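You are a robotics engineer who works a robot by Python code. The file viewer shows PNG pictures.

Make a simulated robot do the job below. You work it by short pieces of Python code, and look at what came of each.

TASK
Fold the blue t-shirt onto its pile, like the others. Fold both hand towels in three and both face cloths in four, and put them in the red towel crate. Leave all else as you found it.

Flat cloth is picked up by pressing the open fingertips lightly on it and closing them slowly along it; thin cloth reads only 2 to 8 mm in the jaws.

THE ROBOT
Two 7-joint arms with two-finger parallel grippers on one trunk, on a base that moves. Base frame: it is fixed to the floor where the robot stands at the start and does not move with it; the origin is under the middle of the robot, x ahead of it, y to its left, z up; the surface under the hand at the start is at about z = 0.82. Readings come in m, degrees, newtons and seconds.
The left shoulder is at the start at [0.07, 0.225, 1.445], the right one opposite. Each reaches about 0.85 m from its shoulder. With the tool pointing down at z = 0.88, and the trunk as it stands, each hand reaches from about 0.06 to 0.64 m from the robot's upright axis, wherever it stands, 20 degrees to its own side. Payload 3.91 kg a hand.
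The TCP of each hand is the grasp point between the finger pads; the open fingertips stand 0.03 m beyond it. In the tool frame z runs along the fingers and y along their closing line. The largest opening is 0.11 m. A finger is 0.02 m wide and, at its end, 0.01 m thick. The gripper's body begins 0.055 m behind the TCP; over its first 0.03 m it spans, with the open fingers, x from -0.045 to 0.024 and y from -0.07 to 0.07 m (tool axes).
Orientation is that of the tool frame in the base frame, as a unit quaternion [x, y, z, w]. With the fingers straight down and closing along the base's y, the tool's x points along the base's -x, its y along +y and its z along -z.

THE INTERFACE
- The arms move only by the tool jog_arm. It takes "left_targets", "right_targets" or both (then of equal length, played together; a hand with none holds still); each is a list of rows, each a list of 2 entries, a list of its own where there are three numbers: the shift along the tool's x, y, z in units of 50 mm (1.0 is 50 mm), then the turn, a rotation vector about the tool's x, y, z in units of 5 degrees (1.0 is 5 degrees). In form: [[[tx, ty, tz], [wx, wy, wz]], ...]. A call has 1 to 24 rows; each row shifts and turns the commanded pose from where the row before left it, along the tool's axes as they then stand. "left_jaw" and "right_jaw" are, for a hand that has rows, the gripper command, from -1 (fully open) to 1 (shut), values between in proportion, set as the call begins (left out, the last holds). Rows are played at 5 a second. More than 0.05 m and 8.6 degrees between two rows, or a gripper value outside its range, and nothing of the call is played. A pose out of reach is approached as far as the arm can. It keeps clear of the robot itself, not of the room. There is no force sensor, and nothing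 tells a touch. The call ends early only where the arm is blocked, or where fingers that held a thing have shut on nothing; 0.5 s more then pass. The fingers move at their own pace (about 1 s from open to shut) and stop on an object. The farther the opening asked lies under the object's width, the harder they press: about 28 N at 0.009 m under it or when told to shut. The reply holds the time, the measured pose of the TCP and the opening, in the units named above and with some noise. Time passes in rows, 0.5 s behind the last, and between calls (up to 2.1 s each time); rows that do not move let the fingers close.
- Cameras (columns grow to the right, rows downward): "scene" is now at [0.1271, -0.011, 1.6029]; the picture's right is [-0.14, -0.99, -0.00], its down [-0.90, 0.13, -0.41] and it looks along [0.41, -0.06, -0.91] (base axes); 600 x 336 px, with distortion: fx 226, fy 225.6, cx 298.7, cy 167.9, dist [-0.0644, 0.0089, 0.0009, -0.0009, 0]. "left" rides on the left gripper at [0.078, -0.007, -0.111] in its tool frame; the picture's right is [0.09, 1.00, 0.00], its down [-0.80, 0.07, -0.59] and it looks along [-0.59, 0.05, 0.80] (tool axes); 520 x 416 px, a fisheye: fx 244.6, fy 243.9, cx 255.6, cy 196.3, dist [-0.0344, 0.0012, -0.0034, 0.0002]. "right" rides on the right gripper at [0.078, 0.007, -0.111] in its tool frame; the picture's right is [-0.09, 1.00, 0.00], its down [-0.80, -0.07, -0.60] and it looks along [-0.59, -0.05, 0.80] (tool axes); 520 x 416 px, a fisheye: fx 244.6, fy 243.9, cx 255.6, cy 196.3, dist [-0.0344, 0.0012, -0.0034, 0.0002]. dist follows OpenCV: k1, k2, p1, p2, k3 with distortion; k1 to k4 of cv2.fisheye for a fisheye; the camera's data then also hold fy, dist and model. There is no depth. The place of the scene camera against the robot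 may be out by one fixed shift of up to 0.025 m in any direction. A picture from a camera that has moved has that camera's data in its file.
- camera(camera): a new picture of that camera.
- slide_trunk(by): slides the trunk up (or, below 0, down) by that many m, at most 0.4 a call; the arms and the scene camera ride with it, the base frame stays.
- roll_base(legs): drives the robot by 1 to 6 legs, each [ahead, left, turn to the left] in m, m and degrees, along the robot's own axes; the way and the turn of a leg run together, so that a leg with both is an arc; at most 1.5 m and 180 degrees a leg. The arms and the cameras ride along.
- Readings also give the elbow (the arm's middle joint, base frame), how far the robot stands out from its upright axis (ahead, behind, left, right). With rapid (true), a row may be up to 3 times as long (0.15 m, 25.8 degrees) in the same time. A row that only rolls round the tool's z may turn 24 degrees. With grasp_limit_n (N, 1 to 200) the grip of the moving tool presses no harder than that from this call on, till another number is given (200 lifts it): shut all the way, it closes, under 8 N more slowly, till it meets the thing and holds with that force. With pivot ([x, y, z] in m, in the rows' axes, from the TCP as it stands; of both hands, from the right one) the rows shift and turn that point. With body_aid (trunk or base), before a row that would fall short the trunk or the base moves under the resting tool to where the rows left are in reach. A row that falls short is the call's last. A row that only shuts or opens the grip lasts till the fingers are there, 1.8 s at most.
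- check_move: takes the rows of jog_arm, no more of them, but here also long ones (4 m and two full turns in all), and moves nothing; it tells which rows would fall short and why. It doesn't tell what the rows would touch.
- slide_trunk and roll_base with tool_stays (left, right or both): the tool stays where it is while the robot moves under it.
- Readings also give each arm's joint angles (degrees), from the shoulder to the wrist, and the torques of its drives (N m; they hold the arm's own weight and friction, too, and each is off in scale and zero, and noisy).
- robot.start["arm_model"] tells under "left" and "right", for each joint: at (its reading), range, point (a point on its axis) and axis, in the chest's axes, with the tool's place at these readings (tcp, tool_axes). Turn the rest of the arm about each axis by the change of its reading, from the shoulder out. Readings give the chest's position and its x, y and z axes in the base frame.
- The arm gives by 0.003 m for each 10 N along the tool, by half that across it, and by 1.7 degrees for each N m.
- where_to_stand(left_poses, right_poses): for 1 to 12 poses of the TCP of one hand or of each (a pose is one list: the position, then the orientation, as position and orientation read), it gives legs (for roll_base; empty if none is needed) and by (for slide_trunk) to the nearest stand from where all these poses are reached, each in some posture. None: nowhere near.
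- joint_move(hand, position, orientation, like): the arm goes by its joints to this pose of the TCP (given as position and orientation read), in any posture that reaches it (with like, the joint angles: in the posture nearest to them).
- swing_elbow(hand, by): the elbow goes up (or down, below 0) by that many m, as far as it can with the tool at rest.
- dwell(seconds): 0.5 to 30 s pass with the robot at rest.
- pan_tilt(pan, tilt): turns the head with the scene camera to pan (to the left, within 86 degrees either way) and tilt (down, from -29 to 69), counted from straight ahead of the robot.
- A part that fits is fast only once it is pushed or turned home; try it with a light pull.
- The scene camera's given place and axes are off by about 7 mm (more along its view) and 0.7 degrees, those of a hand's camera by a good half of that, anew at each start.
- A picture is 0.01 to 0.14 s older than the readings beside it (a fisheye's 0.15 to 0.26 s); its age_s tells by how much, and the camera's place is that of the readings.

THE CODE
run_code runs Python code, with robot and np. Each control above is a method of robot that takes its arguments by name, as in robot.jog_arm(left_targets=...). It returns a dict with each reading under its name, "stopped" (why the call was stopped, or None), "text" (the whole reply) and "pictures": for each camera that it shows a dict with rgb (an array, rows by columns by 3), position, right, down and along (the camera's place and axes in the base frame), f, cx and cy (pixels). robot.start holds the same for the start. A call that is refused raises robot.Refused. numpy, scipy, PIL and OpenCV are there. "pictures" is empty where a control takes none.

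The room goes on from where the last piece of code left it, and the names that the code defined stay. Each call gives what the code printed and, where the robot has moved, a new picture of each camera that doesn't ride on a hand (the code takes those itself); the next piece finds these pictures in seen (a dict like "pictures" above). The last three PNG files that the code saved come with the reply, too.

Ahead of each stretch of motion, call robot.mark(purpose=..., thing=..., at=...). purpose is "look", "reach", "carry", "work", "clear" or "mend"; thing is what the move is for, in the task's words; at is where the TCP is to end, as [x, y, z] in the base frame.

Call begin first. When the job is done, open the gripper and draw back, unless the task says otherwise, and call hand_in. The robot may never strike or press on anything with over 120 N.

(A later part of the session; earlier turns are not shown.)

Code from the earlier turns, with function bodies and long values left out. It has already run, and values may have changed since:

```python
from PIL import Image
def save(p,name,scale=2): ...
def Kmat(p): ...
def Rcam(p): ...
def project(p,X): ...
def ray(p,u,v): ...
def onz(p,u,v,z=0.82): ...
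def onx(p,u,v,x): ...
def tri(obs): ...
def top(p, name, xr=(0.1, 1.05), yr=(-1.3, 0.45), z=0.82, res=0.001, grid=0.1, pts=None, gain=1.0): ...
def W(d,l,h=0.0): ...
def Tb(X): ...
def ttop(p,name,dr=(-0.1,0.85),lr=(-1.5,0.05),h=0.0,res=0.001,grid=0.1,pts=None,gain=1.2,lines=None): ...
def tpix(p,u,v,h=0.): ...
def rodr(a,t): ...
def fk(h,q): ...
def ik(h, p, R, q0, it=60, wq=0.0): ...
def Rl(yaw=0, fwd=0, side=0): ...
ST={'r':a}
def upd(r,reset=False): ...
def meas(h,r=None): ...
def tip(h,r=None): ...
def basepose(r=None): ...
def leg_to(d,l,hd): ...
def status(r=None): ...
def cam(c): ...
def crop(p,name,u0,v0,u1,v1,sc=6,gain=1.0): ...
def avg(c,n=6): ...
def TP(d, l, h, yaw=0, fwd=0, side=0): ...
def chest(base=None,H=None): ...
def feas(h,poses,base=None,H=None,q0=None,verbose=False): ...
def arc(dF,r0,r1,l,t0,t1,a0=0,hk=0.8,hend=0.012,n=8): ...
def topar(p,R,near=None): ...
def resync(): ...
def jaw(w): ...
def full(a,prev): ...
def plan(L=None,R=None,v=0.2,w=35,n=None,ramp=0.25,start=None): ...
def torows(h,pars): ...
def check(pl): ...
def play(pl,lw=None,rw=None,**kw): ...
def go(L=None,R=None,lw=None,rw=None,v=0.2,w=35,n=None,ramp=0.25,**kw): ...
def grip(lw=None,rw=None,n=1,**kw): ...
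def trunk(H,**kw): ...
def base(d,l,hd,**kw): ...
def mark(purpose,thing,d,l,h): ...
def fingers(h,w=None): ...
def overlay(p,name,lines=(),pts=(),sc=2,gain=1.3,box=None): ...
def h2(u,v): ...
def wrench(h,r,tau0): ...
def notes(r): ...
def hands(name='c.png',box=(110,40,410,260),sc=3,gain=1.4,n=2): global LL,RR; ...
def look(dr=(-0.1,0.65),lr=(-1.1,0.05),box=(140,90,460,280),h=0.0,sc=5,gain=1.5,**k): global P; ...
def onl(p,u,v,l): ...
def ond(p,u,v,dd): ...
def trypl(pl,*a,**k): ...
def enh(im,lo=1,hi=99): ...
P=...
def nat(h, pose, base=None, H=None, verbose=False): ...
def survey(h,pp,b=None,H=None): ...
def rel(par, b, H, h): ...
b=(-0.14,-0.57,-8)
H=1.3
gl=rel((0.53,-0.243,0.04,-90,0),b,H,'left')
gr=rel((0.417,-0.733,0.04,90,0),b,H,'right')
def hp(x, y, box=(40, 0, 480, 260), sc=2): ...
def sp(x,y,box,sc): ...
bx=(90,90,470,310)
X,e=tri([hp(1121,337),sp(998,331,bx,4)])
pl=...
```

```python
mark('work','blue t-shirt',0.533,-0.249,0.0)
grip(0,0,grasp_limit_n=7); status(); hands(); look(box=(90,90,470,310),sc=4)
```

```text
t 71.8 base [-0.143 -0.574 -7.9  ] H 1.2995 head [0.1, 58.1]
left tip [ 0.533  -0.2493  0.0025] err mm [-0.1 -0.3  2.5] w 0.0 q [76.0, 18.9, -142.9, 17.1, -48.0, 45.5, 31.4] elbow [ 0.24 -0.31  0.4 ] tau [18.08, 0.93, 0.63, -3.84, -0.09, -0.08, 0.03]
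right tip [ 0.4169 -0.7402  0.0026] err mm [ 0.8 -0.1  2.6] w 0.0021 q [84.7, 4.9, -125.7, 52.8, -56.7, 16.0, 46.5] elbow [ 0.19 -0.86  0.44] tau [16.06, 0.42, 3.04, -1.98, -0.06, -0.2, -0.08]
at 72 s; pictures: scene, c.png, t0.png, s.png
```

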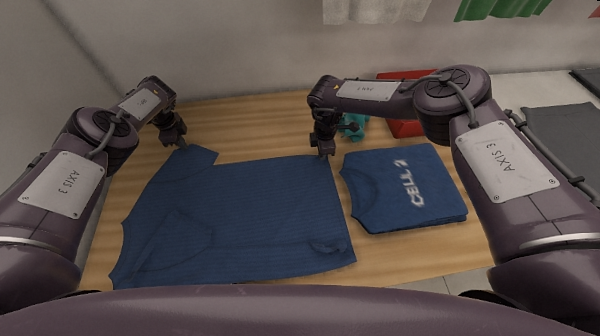

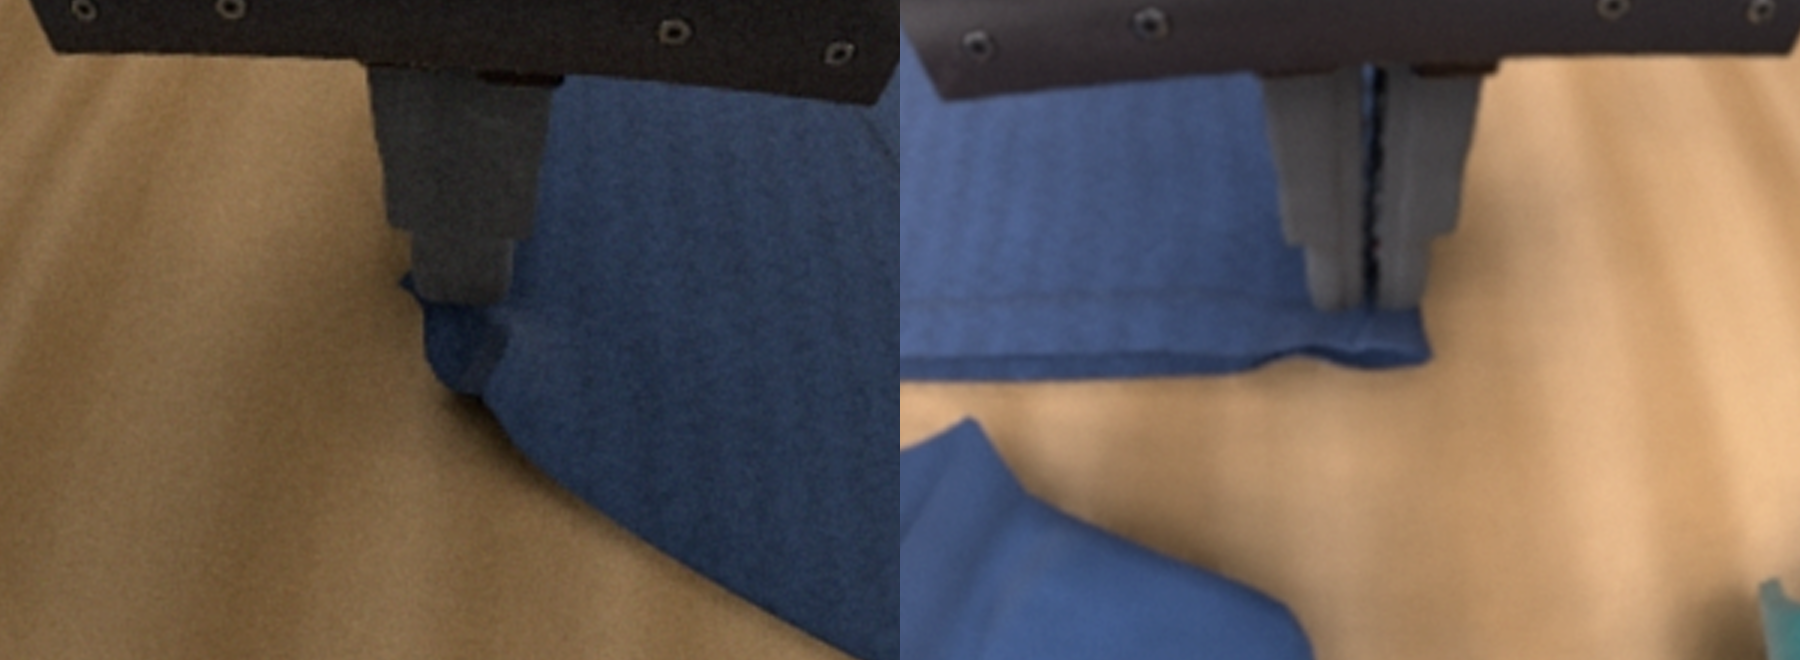

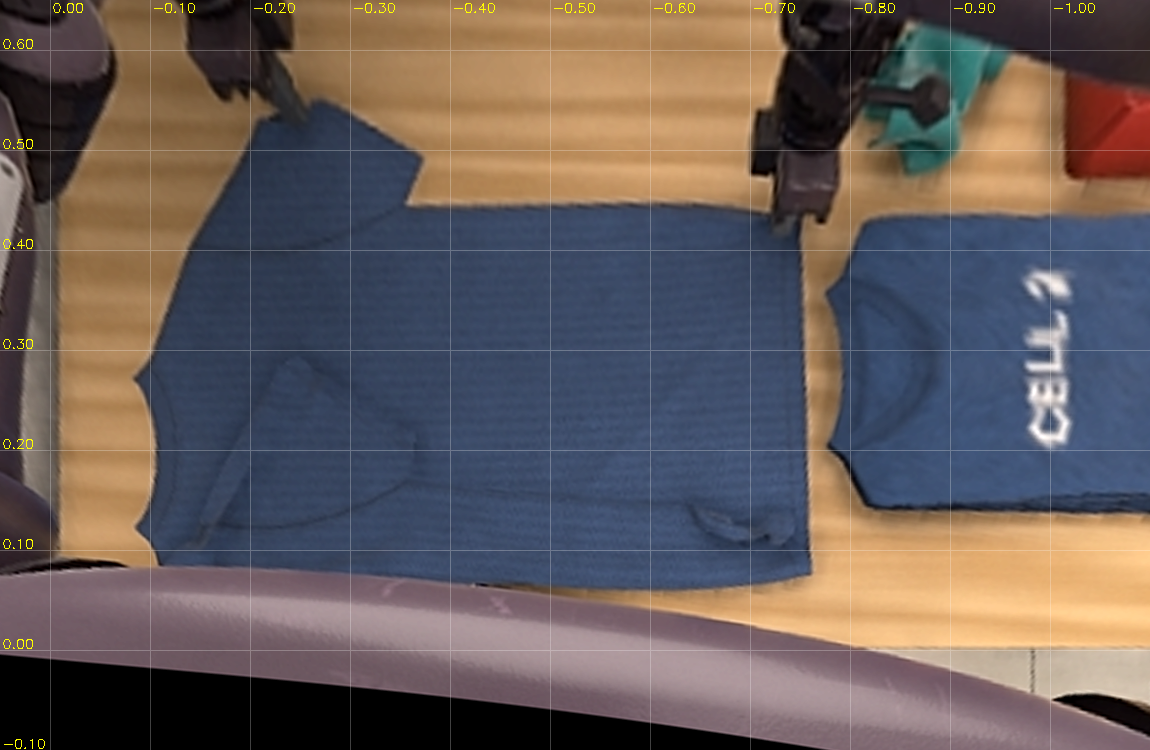

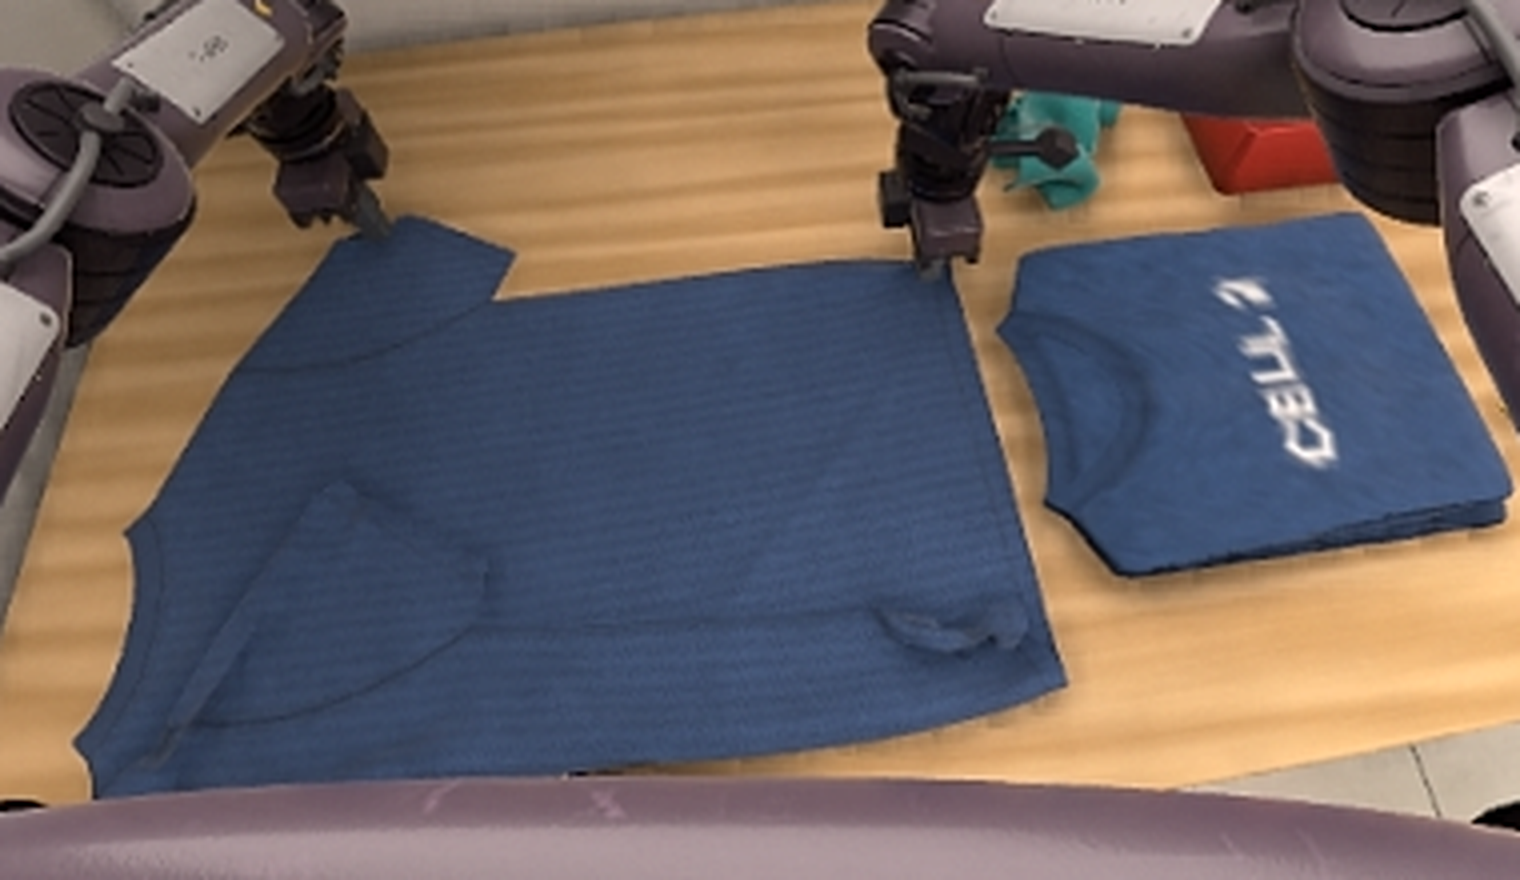

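```python
pl=plan(L=[(0.515,-0.249,0.03,-90,4,0)],R=[(0.40,-0.74,0.025,90,3,0)],v=0.06)
if trypl(pl,0,0,grasp_limit_n=30):
    status(); hands()
```

```text
check 4 rows: every row is in reach
t 74.1 base [-0.143 -0.574 -7.9  ] H 1.2994 head [0.1, 58.1]
left tip [ 0.5116 -0.2495  0.03  ] err mm [-3.3 -0.5 -0. ] w 0.0 q [86.1, 37.3, -123.6, 48.6, -55.4, 18.5, 27.1] elbow [ 0.22 -0.23  0.45] tau [21.29, 0.25, 4.54, -2.78, 0.19, -0.05, 0.03]
right tip [ 0.4007 -0.7394  0.0236] err mm [ 0.8  0.5 -1.4] w 0.0018 q [88.6, 12.1, -122.6, 67.2, -56.5, 8.5, 50.8] elbow [ 0.18 -0.89  0.46] tau [19.32, -0.11, 5.59, -1.98, 0.0, -0.16, -0.04]
at 74 s; pictures: scene, c.png
```

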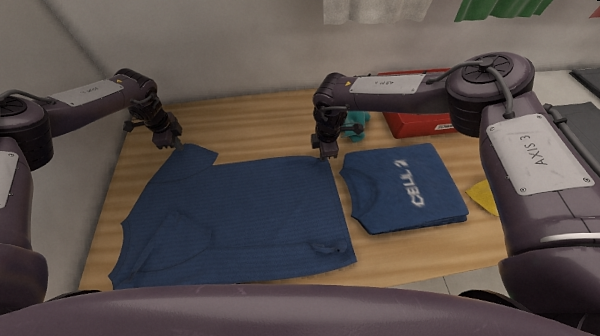

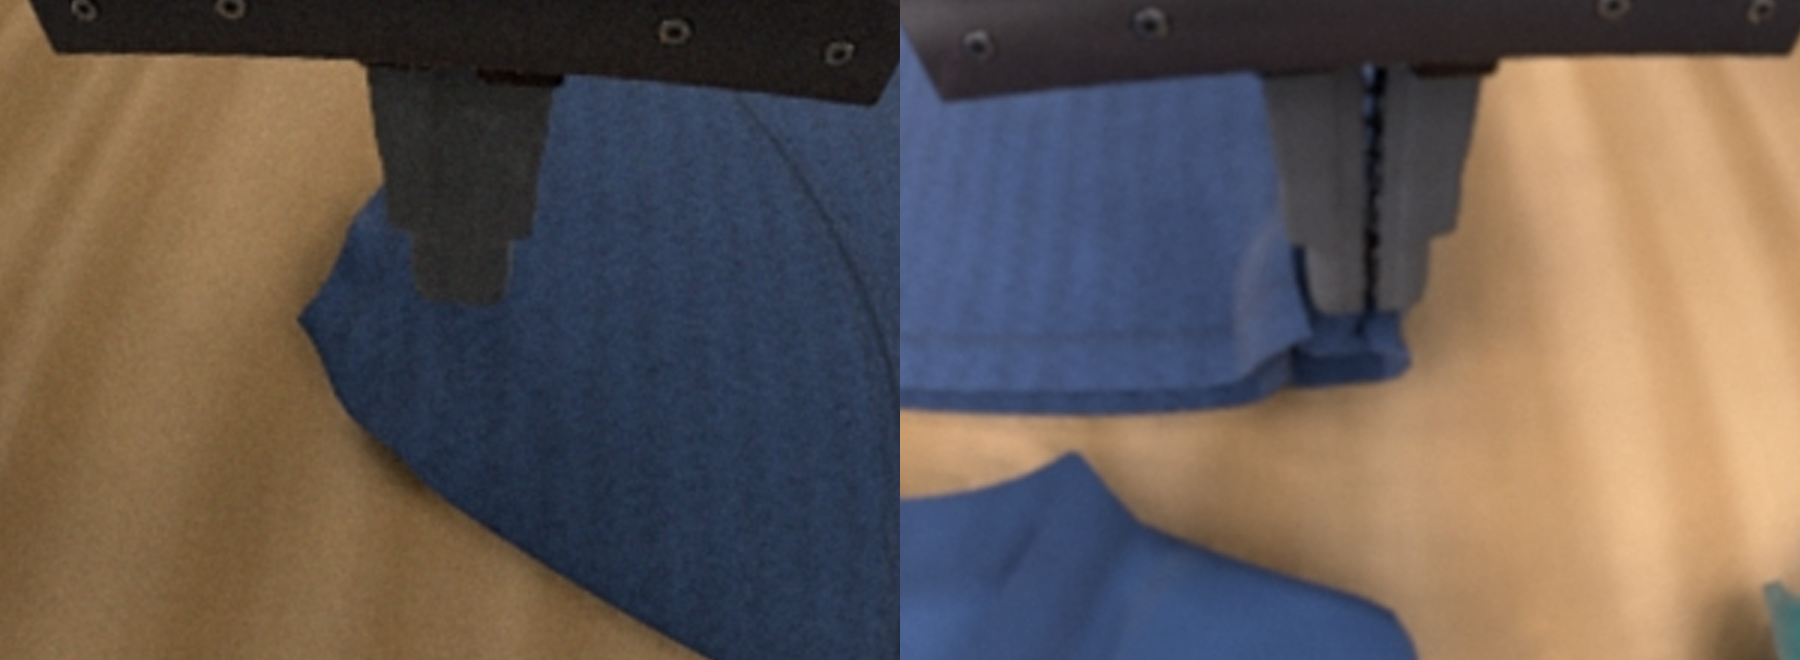

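```python
BX=(110,40,410,260)
cq=tpix(*hp(298,319,BX,3),0.003); print(cq)
mark('mend','blue t-shirt',cq[0]-0.034,cq[1],0.0)
d0=cq[0]-0.011-0.0235; l0=cq[1]+0.002
pl=plan(L=[(d0,l0,0.018,-90,0,0),(d0,l0,0.0,-90,0,0)],v=[0.03,0.03])
if trypl(pl,0.047):
    status(); hands('c0.png')
    grip(0,None,grasp_limit_n=7); status(); hands()
```

```text
[ 0.55750643 -0.25111119  0.003     ]
check 8 rows: every row is in reach
t 76.3 base [-0.143 -0.574 -7.9  ] H 1.2995 head [0.1, 58.1]
left tip [ 0.5213 -0.2497  0.0026] err mm [-1.7 -0.7  2.6] w 0.0474 q [77.6, 22.8, -131.8, 23.0, -55.4, 35.2, 24.0] elbow [ 0.24 -0.3   0.41] tau [19.3, -0.71, 1.84, -3.76, 0.37, 0.18, 0.15]
right tip [ 0.4001 -0.7397  0.0241] err mm [ 0.2  0.2 -0.9] w 0.0018 q [88.6, 12.1, -122.6, 67.2, -56.5, 8.6, 50.8] elbow [ 0.18 -0.89  0.46] tau [20.17, -0.13, 5.8, -2.09, 0.0, -0.02, -0.11]
t 80.1 base [-0.143 -0.574 -7.9  ] H 1.2994 head [0.1, 58.1]
left tip [ 0.5219 -0.2502  0.0025] err mm [-1.2 -1.   2.5] w 0.0039 q [77.3, 22.7, -131.1, 22.1, -55.8, 35.2, 22.8] elbow [ 0.24 -0.3   0.41] tau [19.23, 0.96, 1.52, -3.21, 0.16, -0.11, 0.06]
right tip [ 0.4006 -0.7401  0.0241] err mm [ 0.6 -0.2 -0.9] w 0.0018 q [88.6, 12.1, -122.6, 67.2, -56.5, 8.6, 50.7] elbow [ 0.18 -0.89  0.46] tau [19.76, 0.32, 5.81, -1.61, 0.09, -0.06, -0.03]
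at 80 s; pictures: scene, c0.png, c.png
```

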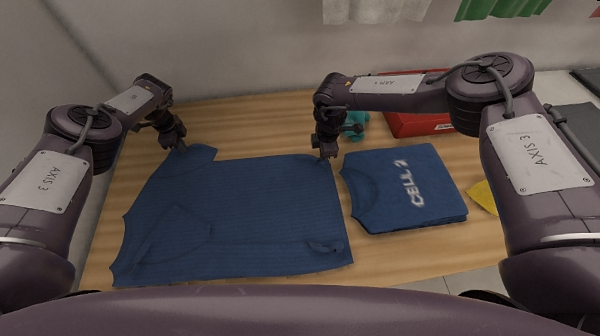

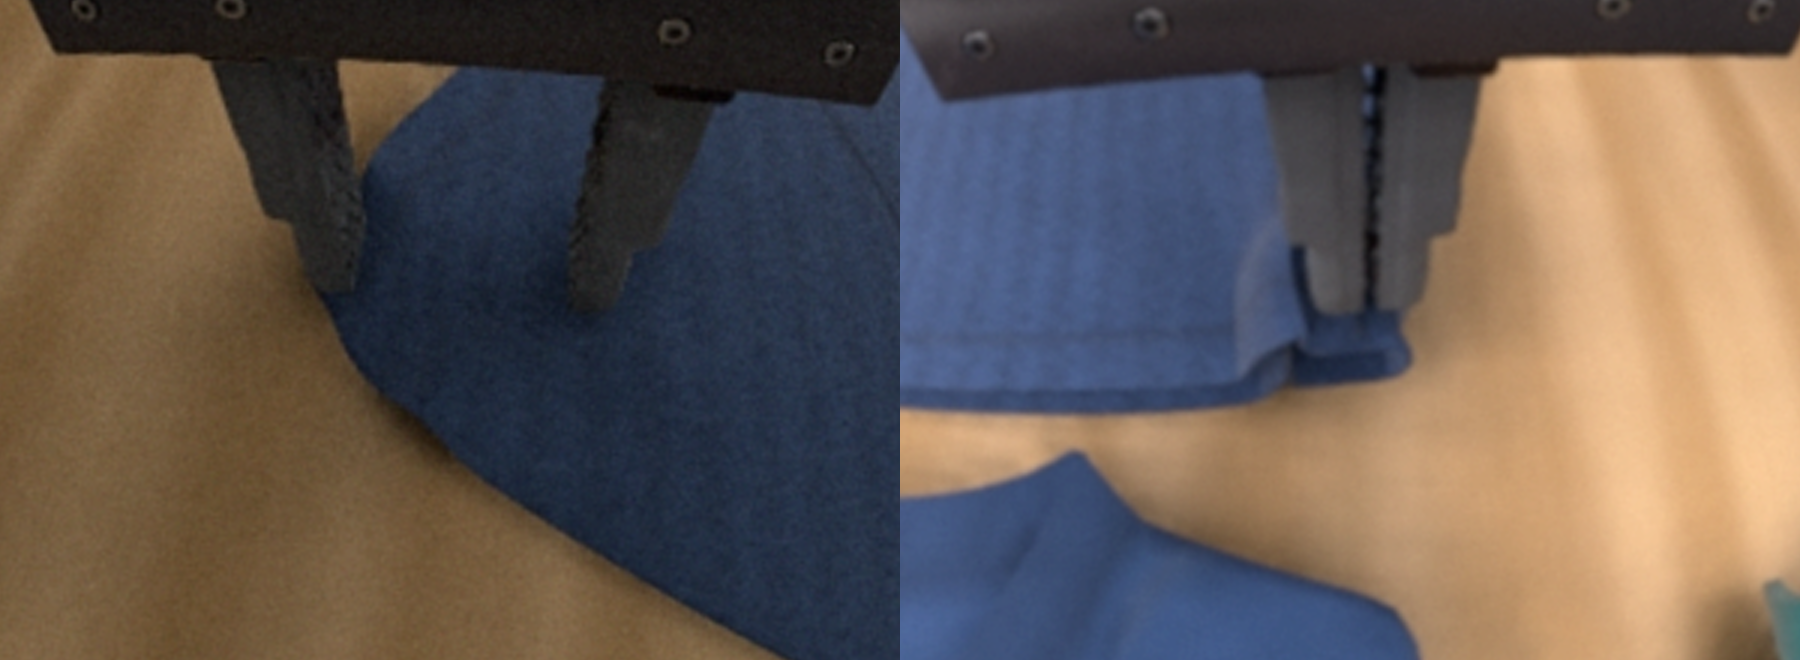

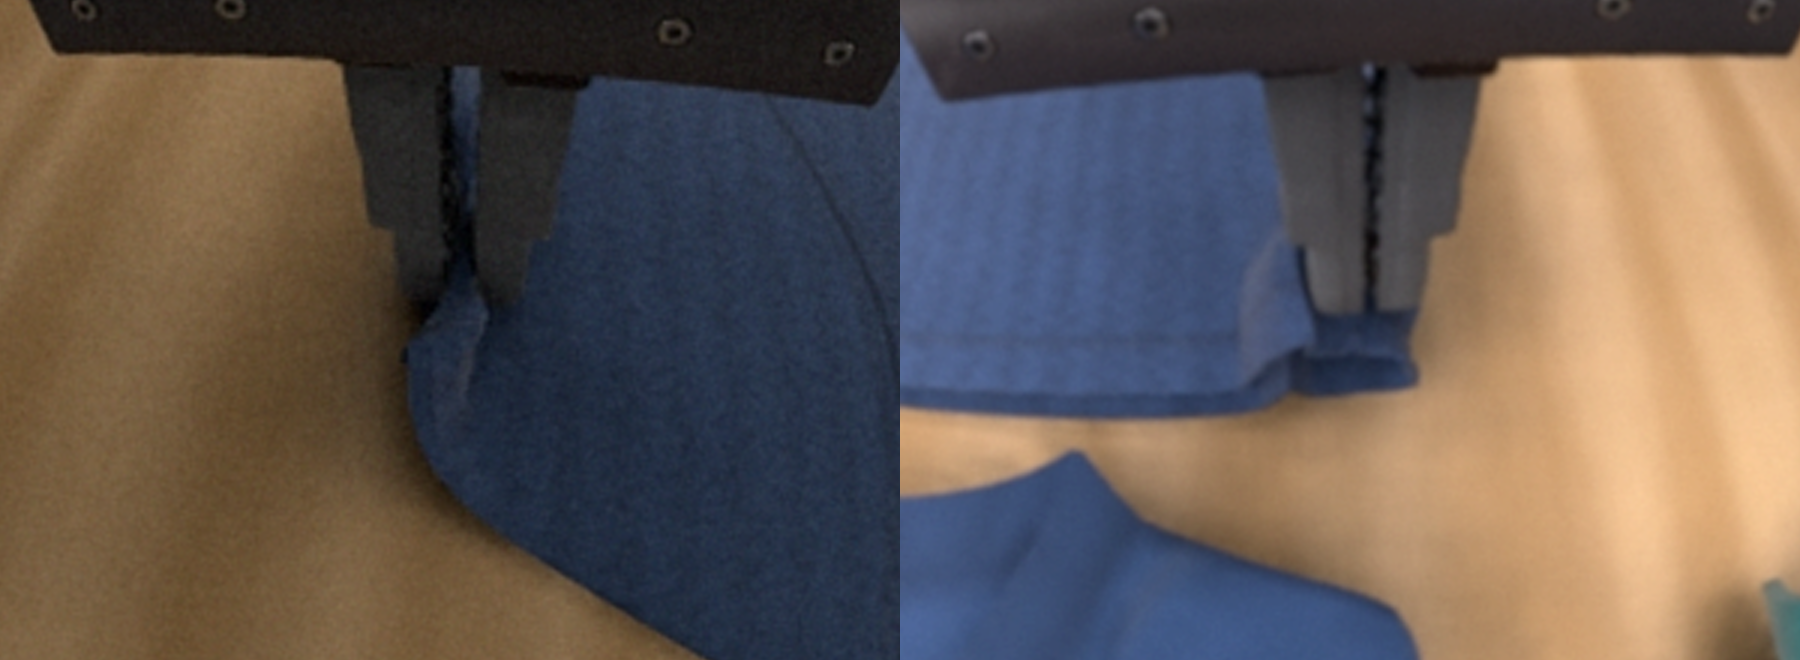

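```python
P=avg('scene',6)
Image.fromarray(enh(ttop(P,None,dr=(0,0.6),lr=(-0.85,-0.02),res=0.0006,grid=0.05))).save('t0.png')
```

```text
at 80 s; pictures: t0.png
```

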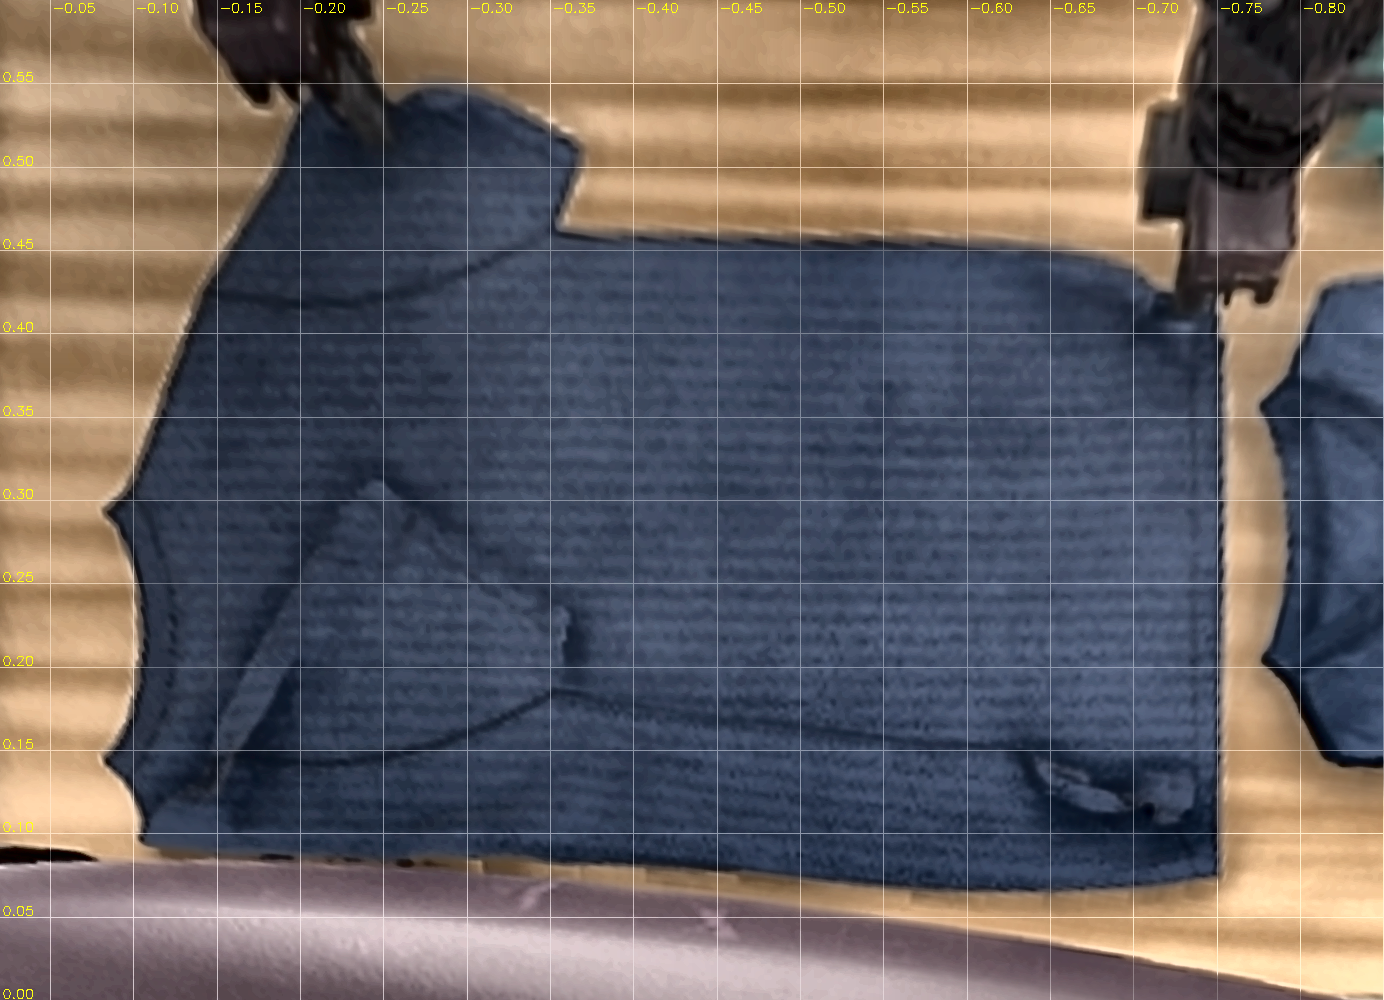

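```python
mark('work','blue t-shirt',0.205,-0.25,0.018)
pl=plan(L=[(0.495,-0.25,0.045,-90,3),(0.425,-0.25,0.115,-90,14),(0.352,-0.25,0.155,-90,26),(0.28,-0.251,0.09,-90,37),(0.208,-0.252,0.02,-90,45)],
        R=[(0.398,-0.74,0.032,90,5),(0.37,-0.74,0.052,90,14),(0.338,-0.74,0.066,90,24),(0.31,-0.74,0.042,90,33),(0.285,-0.74,0.018,90,40)],v=[0.08,0.14,0.14,0.14,0.12],w=30)
if trypl(pl,0,0,grasp_limit_n=30):
    status(); print(ST['r']['stands out']); hands(box=(40,0,480,260),sc=2); look(box=(90,90,470,310),sc=4)
```

```text
check 21 rows: every row is in reach
t 85.2 base [-0.143 -0.574 -7.9  ] H 1.2997 head [0.1, 58.1]
left tip [ 0.2042 -0.2529  0.02  ] err mm [-3.7 -0.8  0.1] w 0.0037 q [47.8, 88.4, -134.8, 125.0, 50.8, -31.7, -21.0] elbow [ 0.   -0.06  0.45] tau [3.41, 7.26, 2.2, 4.86, 1.2, 0.17, 0.08]
right tip [ 0.2854 -0.7398  0.0169] err mm [ 0.6  0.3 -1. ] w 0.0016 q [79.2, 38.0, -130.4, 115.1, -14.7, -58.0, 38.5] elbow [ 0.11 -1.01  0.42] tau [12.79, 0.27, 5.61, 2.57, 0.72, -0.45, 0.01]
[0.46, 0.26, 0.59, 0.47]
at 85 s; pictures: scene, c.png, t0.png, s.png
```

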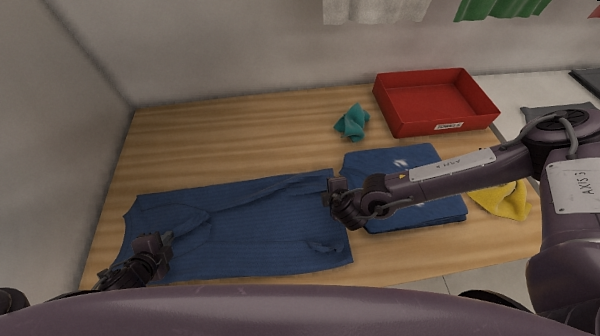

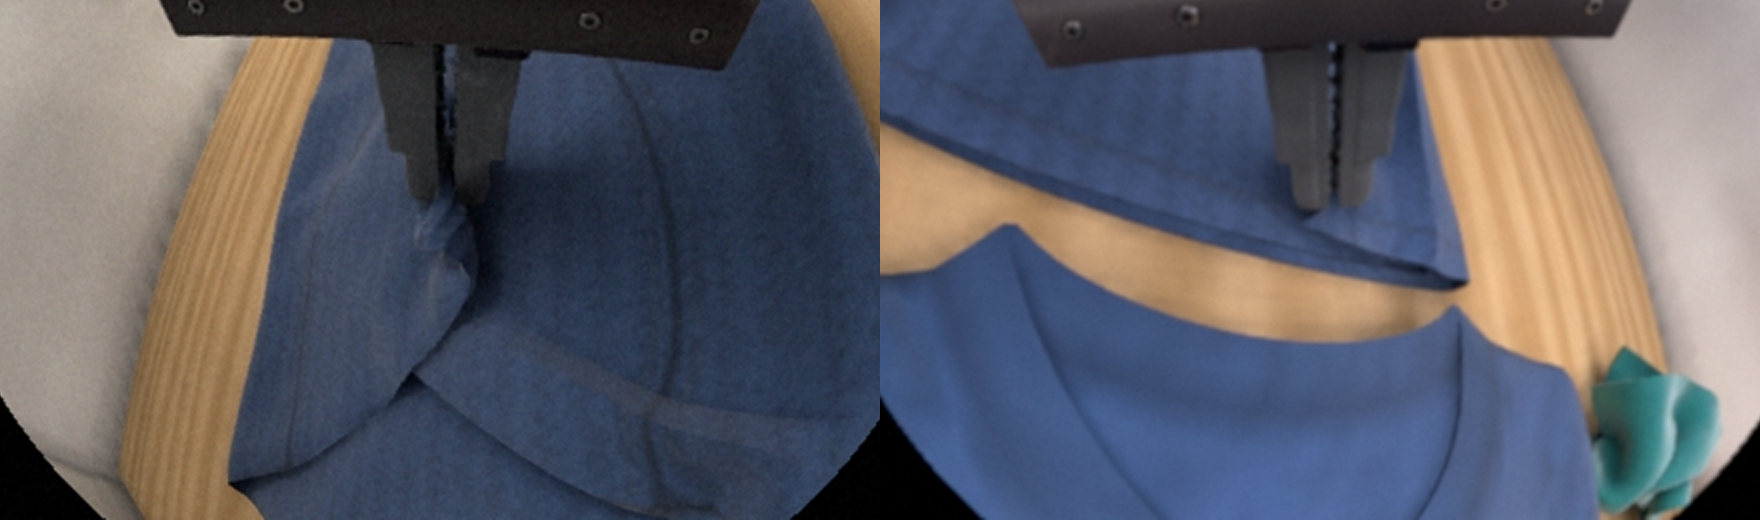

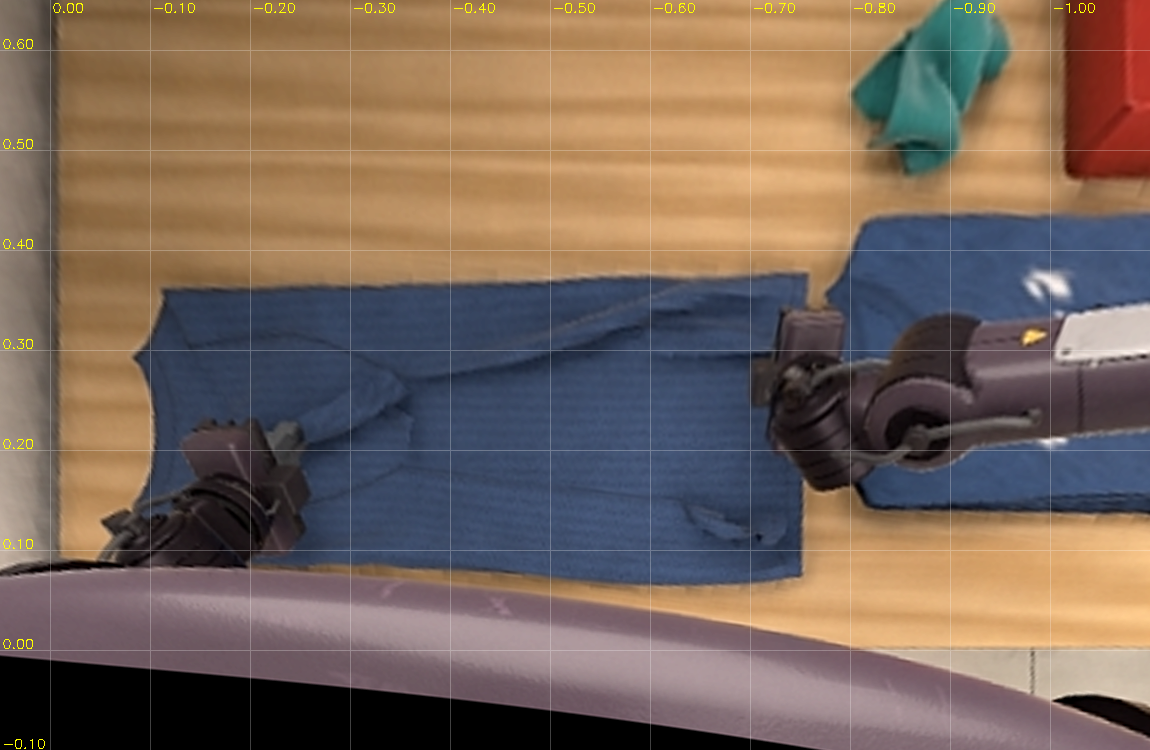

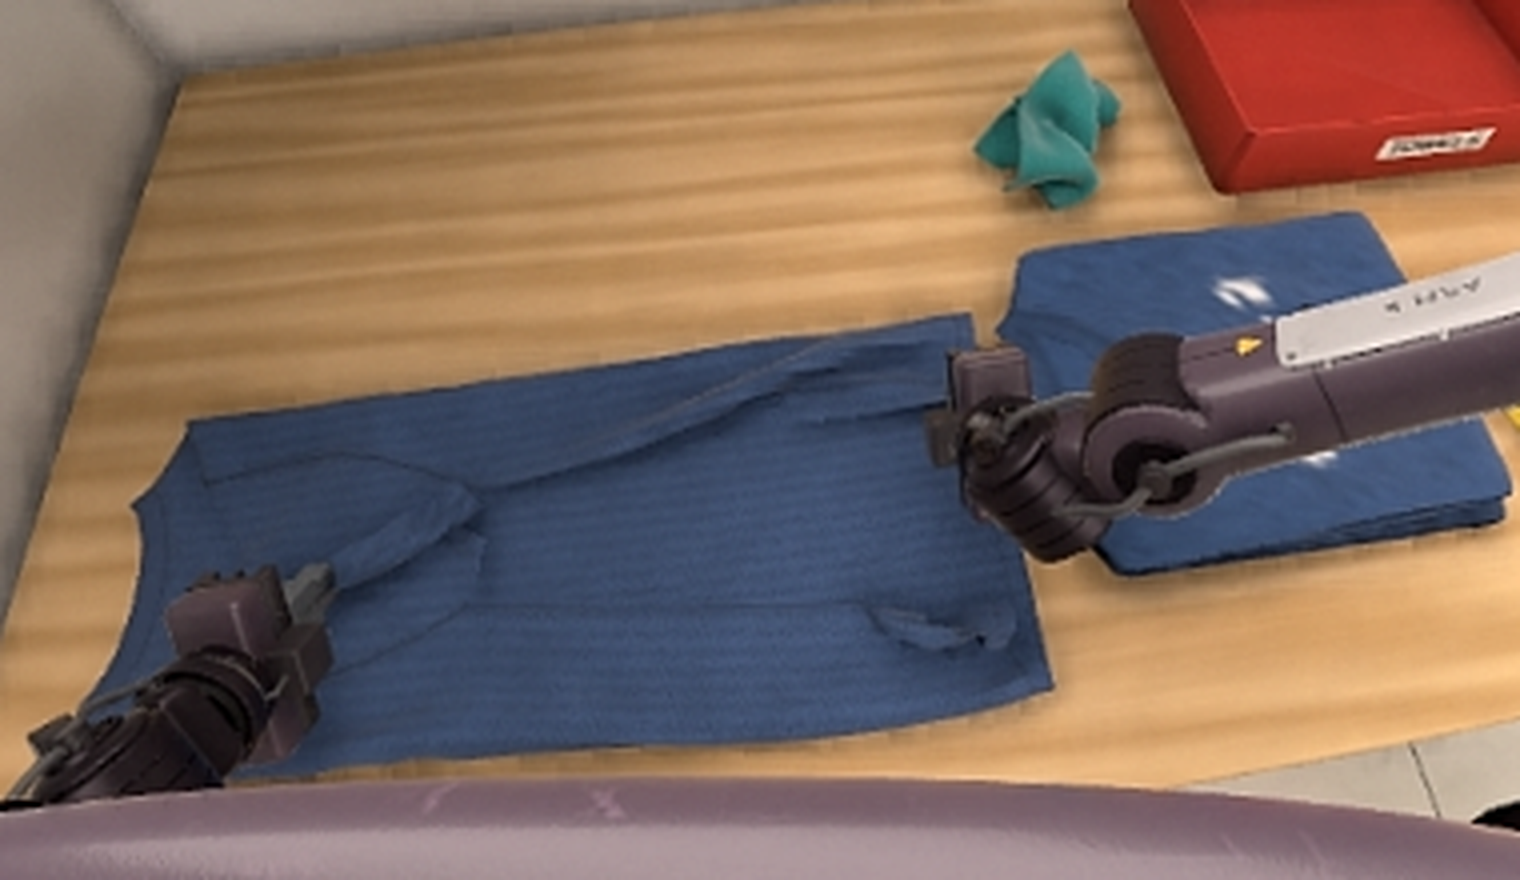

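```python
RR=avg('right',6); P=avg('scene',10)
Image.fromarray(enh(overlay(RR,None,sc=6,box=(100,60,330,240),gain=1.2))[::-1,::-1]).save('c.png')
Image.fromarray(enh(ttop(P,None,dr=(0.15,0.42),lr=(-0.8,-0.25),res=0.0004,grid=0.05))).save('t0.png')
Image.fromarray(enh(ttop(RR,None,dr=(0.2,0.42),lr=(-0.8,-0.55),res=0.0003,grid=0.02,h=0.005))).save('t1.png')
```

```text
at 85 s; pictures: c.png, t0.png, t1.png
```

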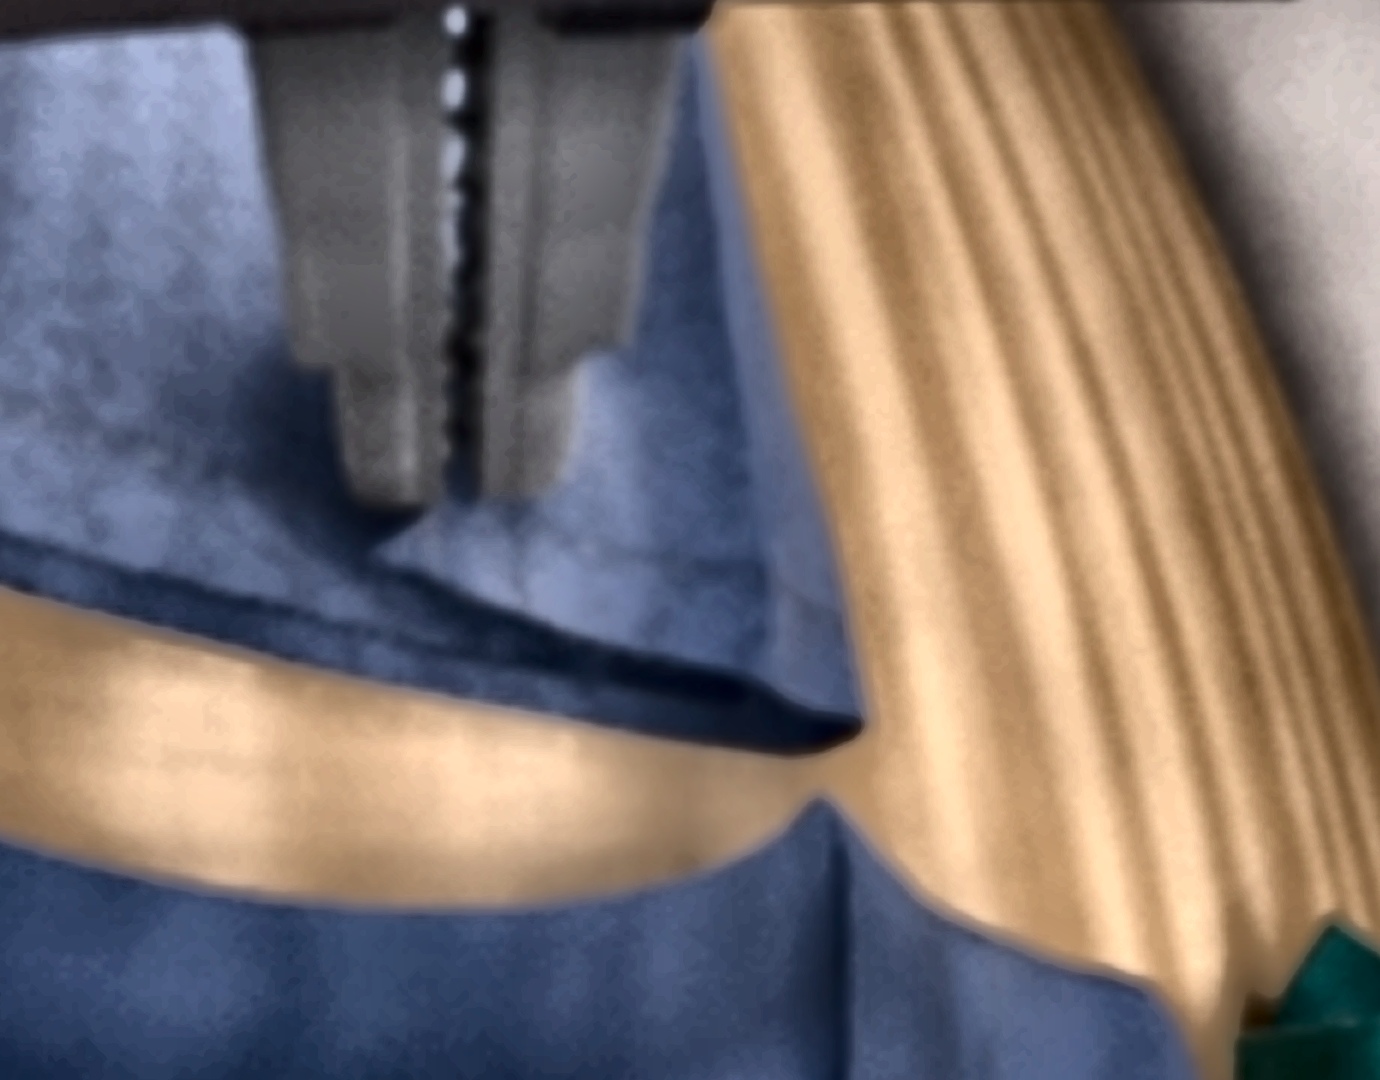

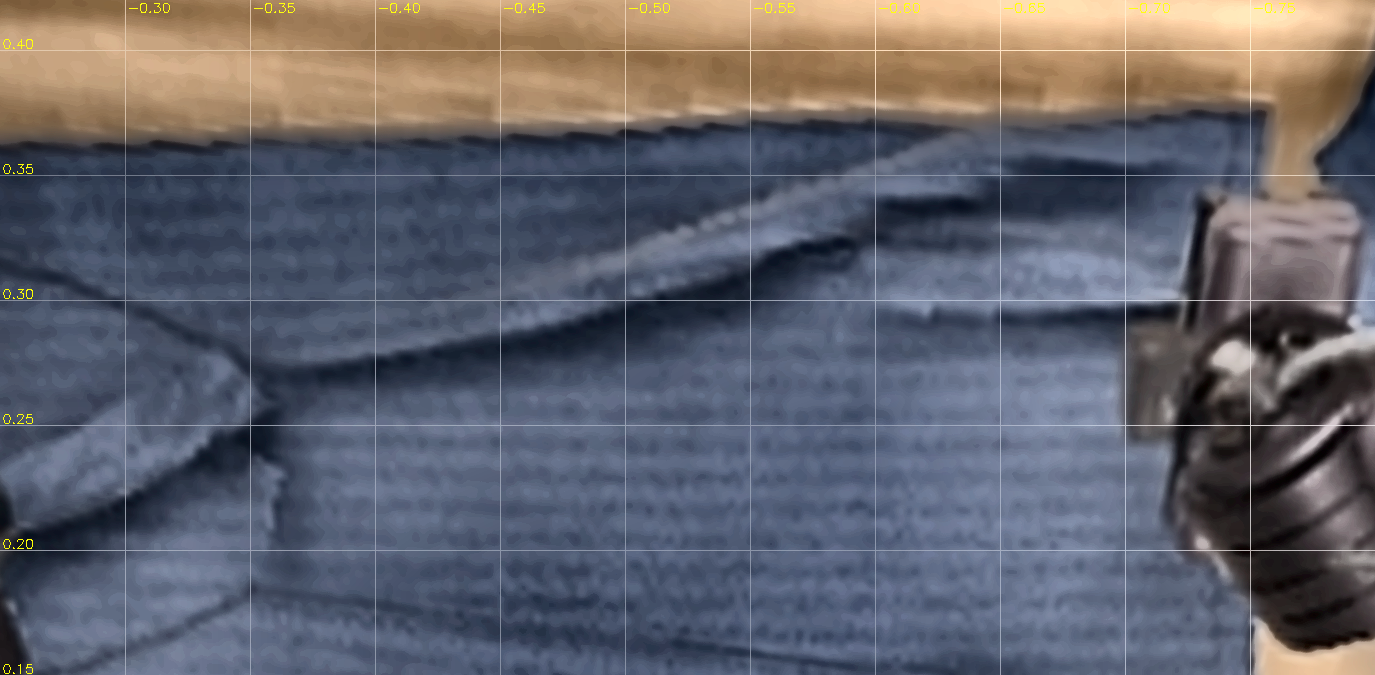

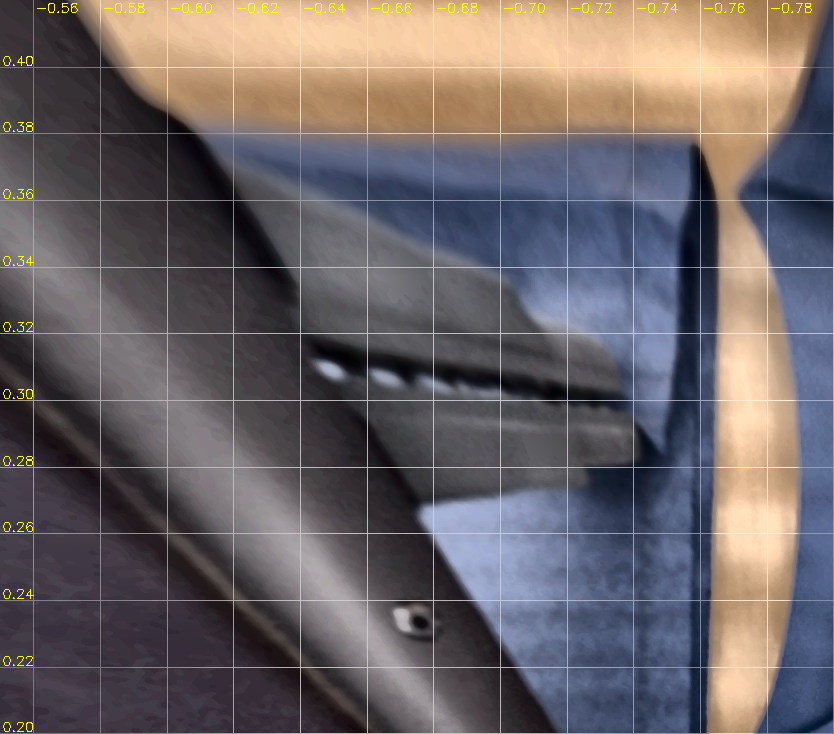

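```python
mark('work','blue t-shirt',0.22,-0.748,0.018)
pl=plan(L=[(0.204,-0.25,0.024,-90,45),(0.196,-0.249,0.02,-90,45)],R=[(0.262,-0.746,0.042,90,42),(0.222,-0.748,0.018,90,45)],v=0.07)
if trypl(pl):
    status(); hands(box=(40,0,480,260),sc=2); P=avg('scene',8)
    Image.fromarray(enh(ttop(P,None,dr=(0.03,0.42),lr=(-0.8,-0.05),res=0.0005,grid=0.05))).save('t0.png')
```

```text
check 8 rows: every row is in reach
t 87.4 base [-0.143 -0.574 -7.9  ] H 1.2998 head [0.1, 58.1]
left tip [ 0.1925 -0.2489  0.0195] err mm [-3.4  0.2 -0.4] w 0.0037 q [46.5, 88.5, -136.1, 125.0, 53.4, -30.4, -22.1] elbow [ 0.   -0.06  0.45] tau [2.63, 8.0, 1.87, 5.24, 1.21, 0.28, 0.01]
right tip [ 0.2229 -0.7482  0.0166] err mm [ 0.9 -0.2 -1.4] w 0.0016 q [72.2, 39.0, -146.9, 120.8, 42.5, -65.6, -4.8] elbow [ 0.09 -1.01  0.39] tau [10.47, 1.04, 3.39, 4.3, 0.96, -0.18, -0.03]
at 87 s; pictures: scene, c.png, t0.png
```

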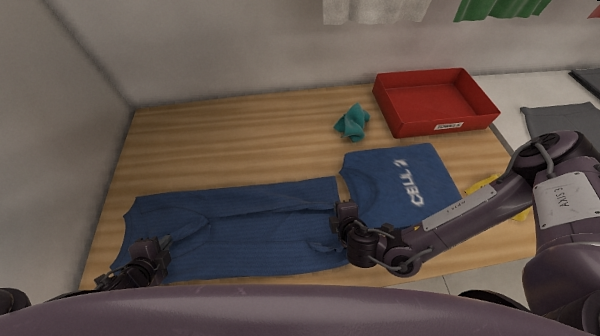

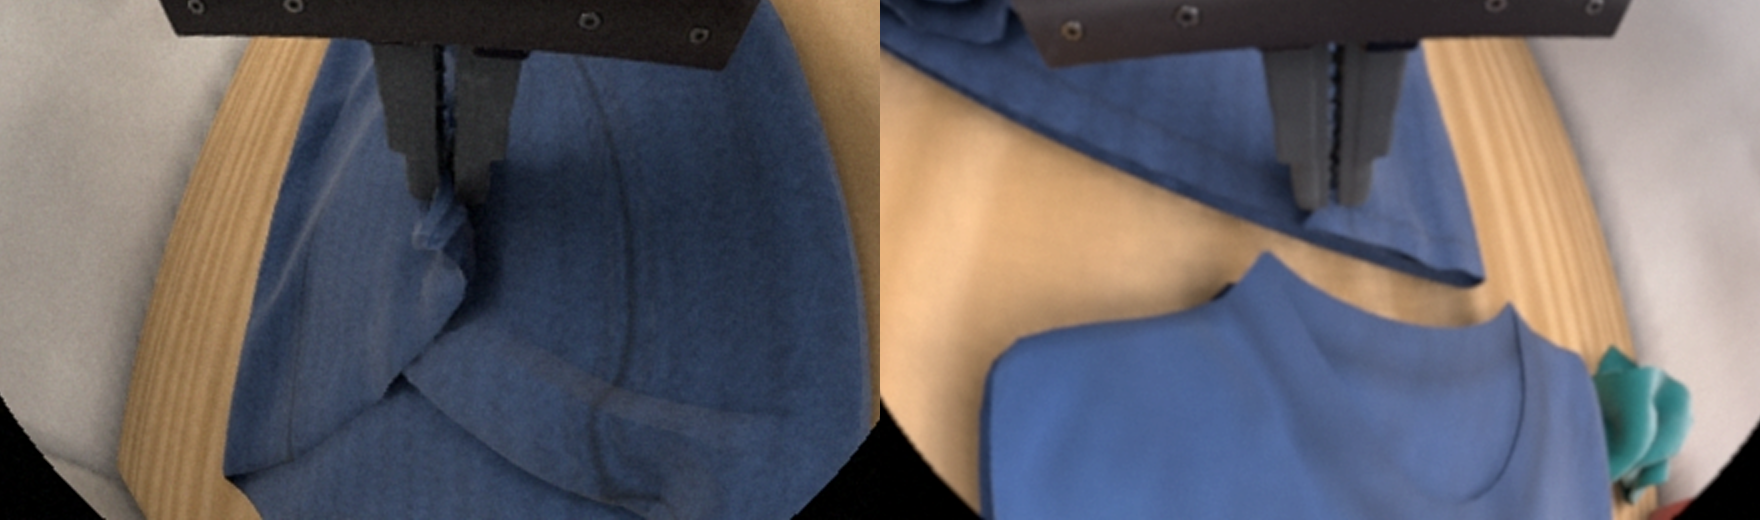

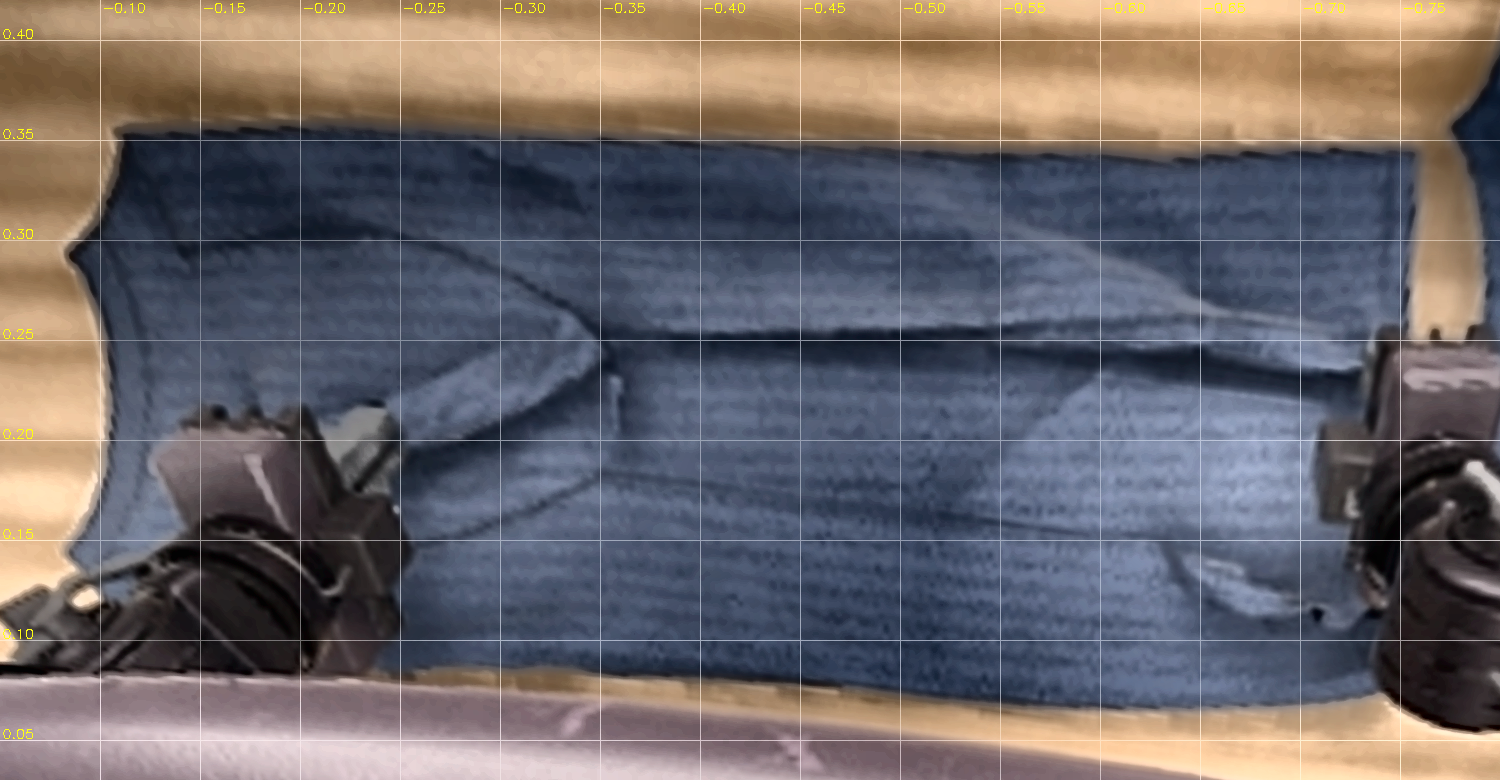

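```python
mark('clear','blue t-shirt',0.17,-0.25,0.09)
grip(0.016,0.016)
pl=plan(L=[(0.185,-0.249,0.03,-90,43),(0.19,-0.249,0.085,-90,25)],R=[(0.208,-0.748,0.03,90,43),(0.21,-0.748,0.085,90,25)],v=[0.06,0.12])
if trypl(pl,0.03,0.03):
    status(); hands(box=(40,0,480,260),sc=2); P=avg('scene',8)
    Image.fromarray(enh(ttop(P,None,dr=(0.03,0.42),lr=(-0.8,-0.05),res=0.0005,grid=0.05))).save('t0.png')
```

```text
check 6 rows: every row is in reach
t 91.2 base [-0.143 -0.574 -7.9  ] H 1.3 head [0.1, 58.1]
left tip [ 0.1867 -0.2501  0.0845] err mm [-3.3 -1.1 -0.5] w 0.0297 q [47.1, 112.1, -99.3, 141.3, -15.8, -32.8, 11.2] elbow [-0.08 -0.07  0.54] tau [2.12, 7.52, 4.23, 4.01, 0.88, -0.15, 0.05]
right tip [ 0.2115 -0.7479  0.0842] err mm [ 1.5  0.2 -0.8] w 0.0297 q [49.3, 48.5, -76.5, 129.2, -78.8, -54.7, 60.5] elbow [ 0.03 -1.04  0.34] tau [10.75, 1.67, 5.58, 3.39, 0.3, -0.36, -0.03]
at 91 s; pictures: scene, c.png, t0.png
```

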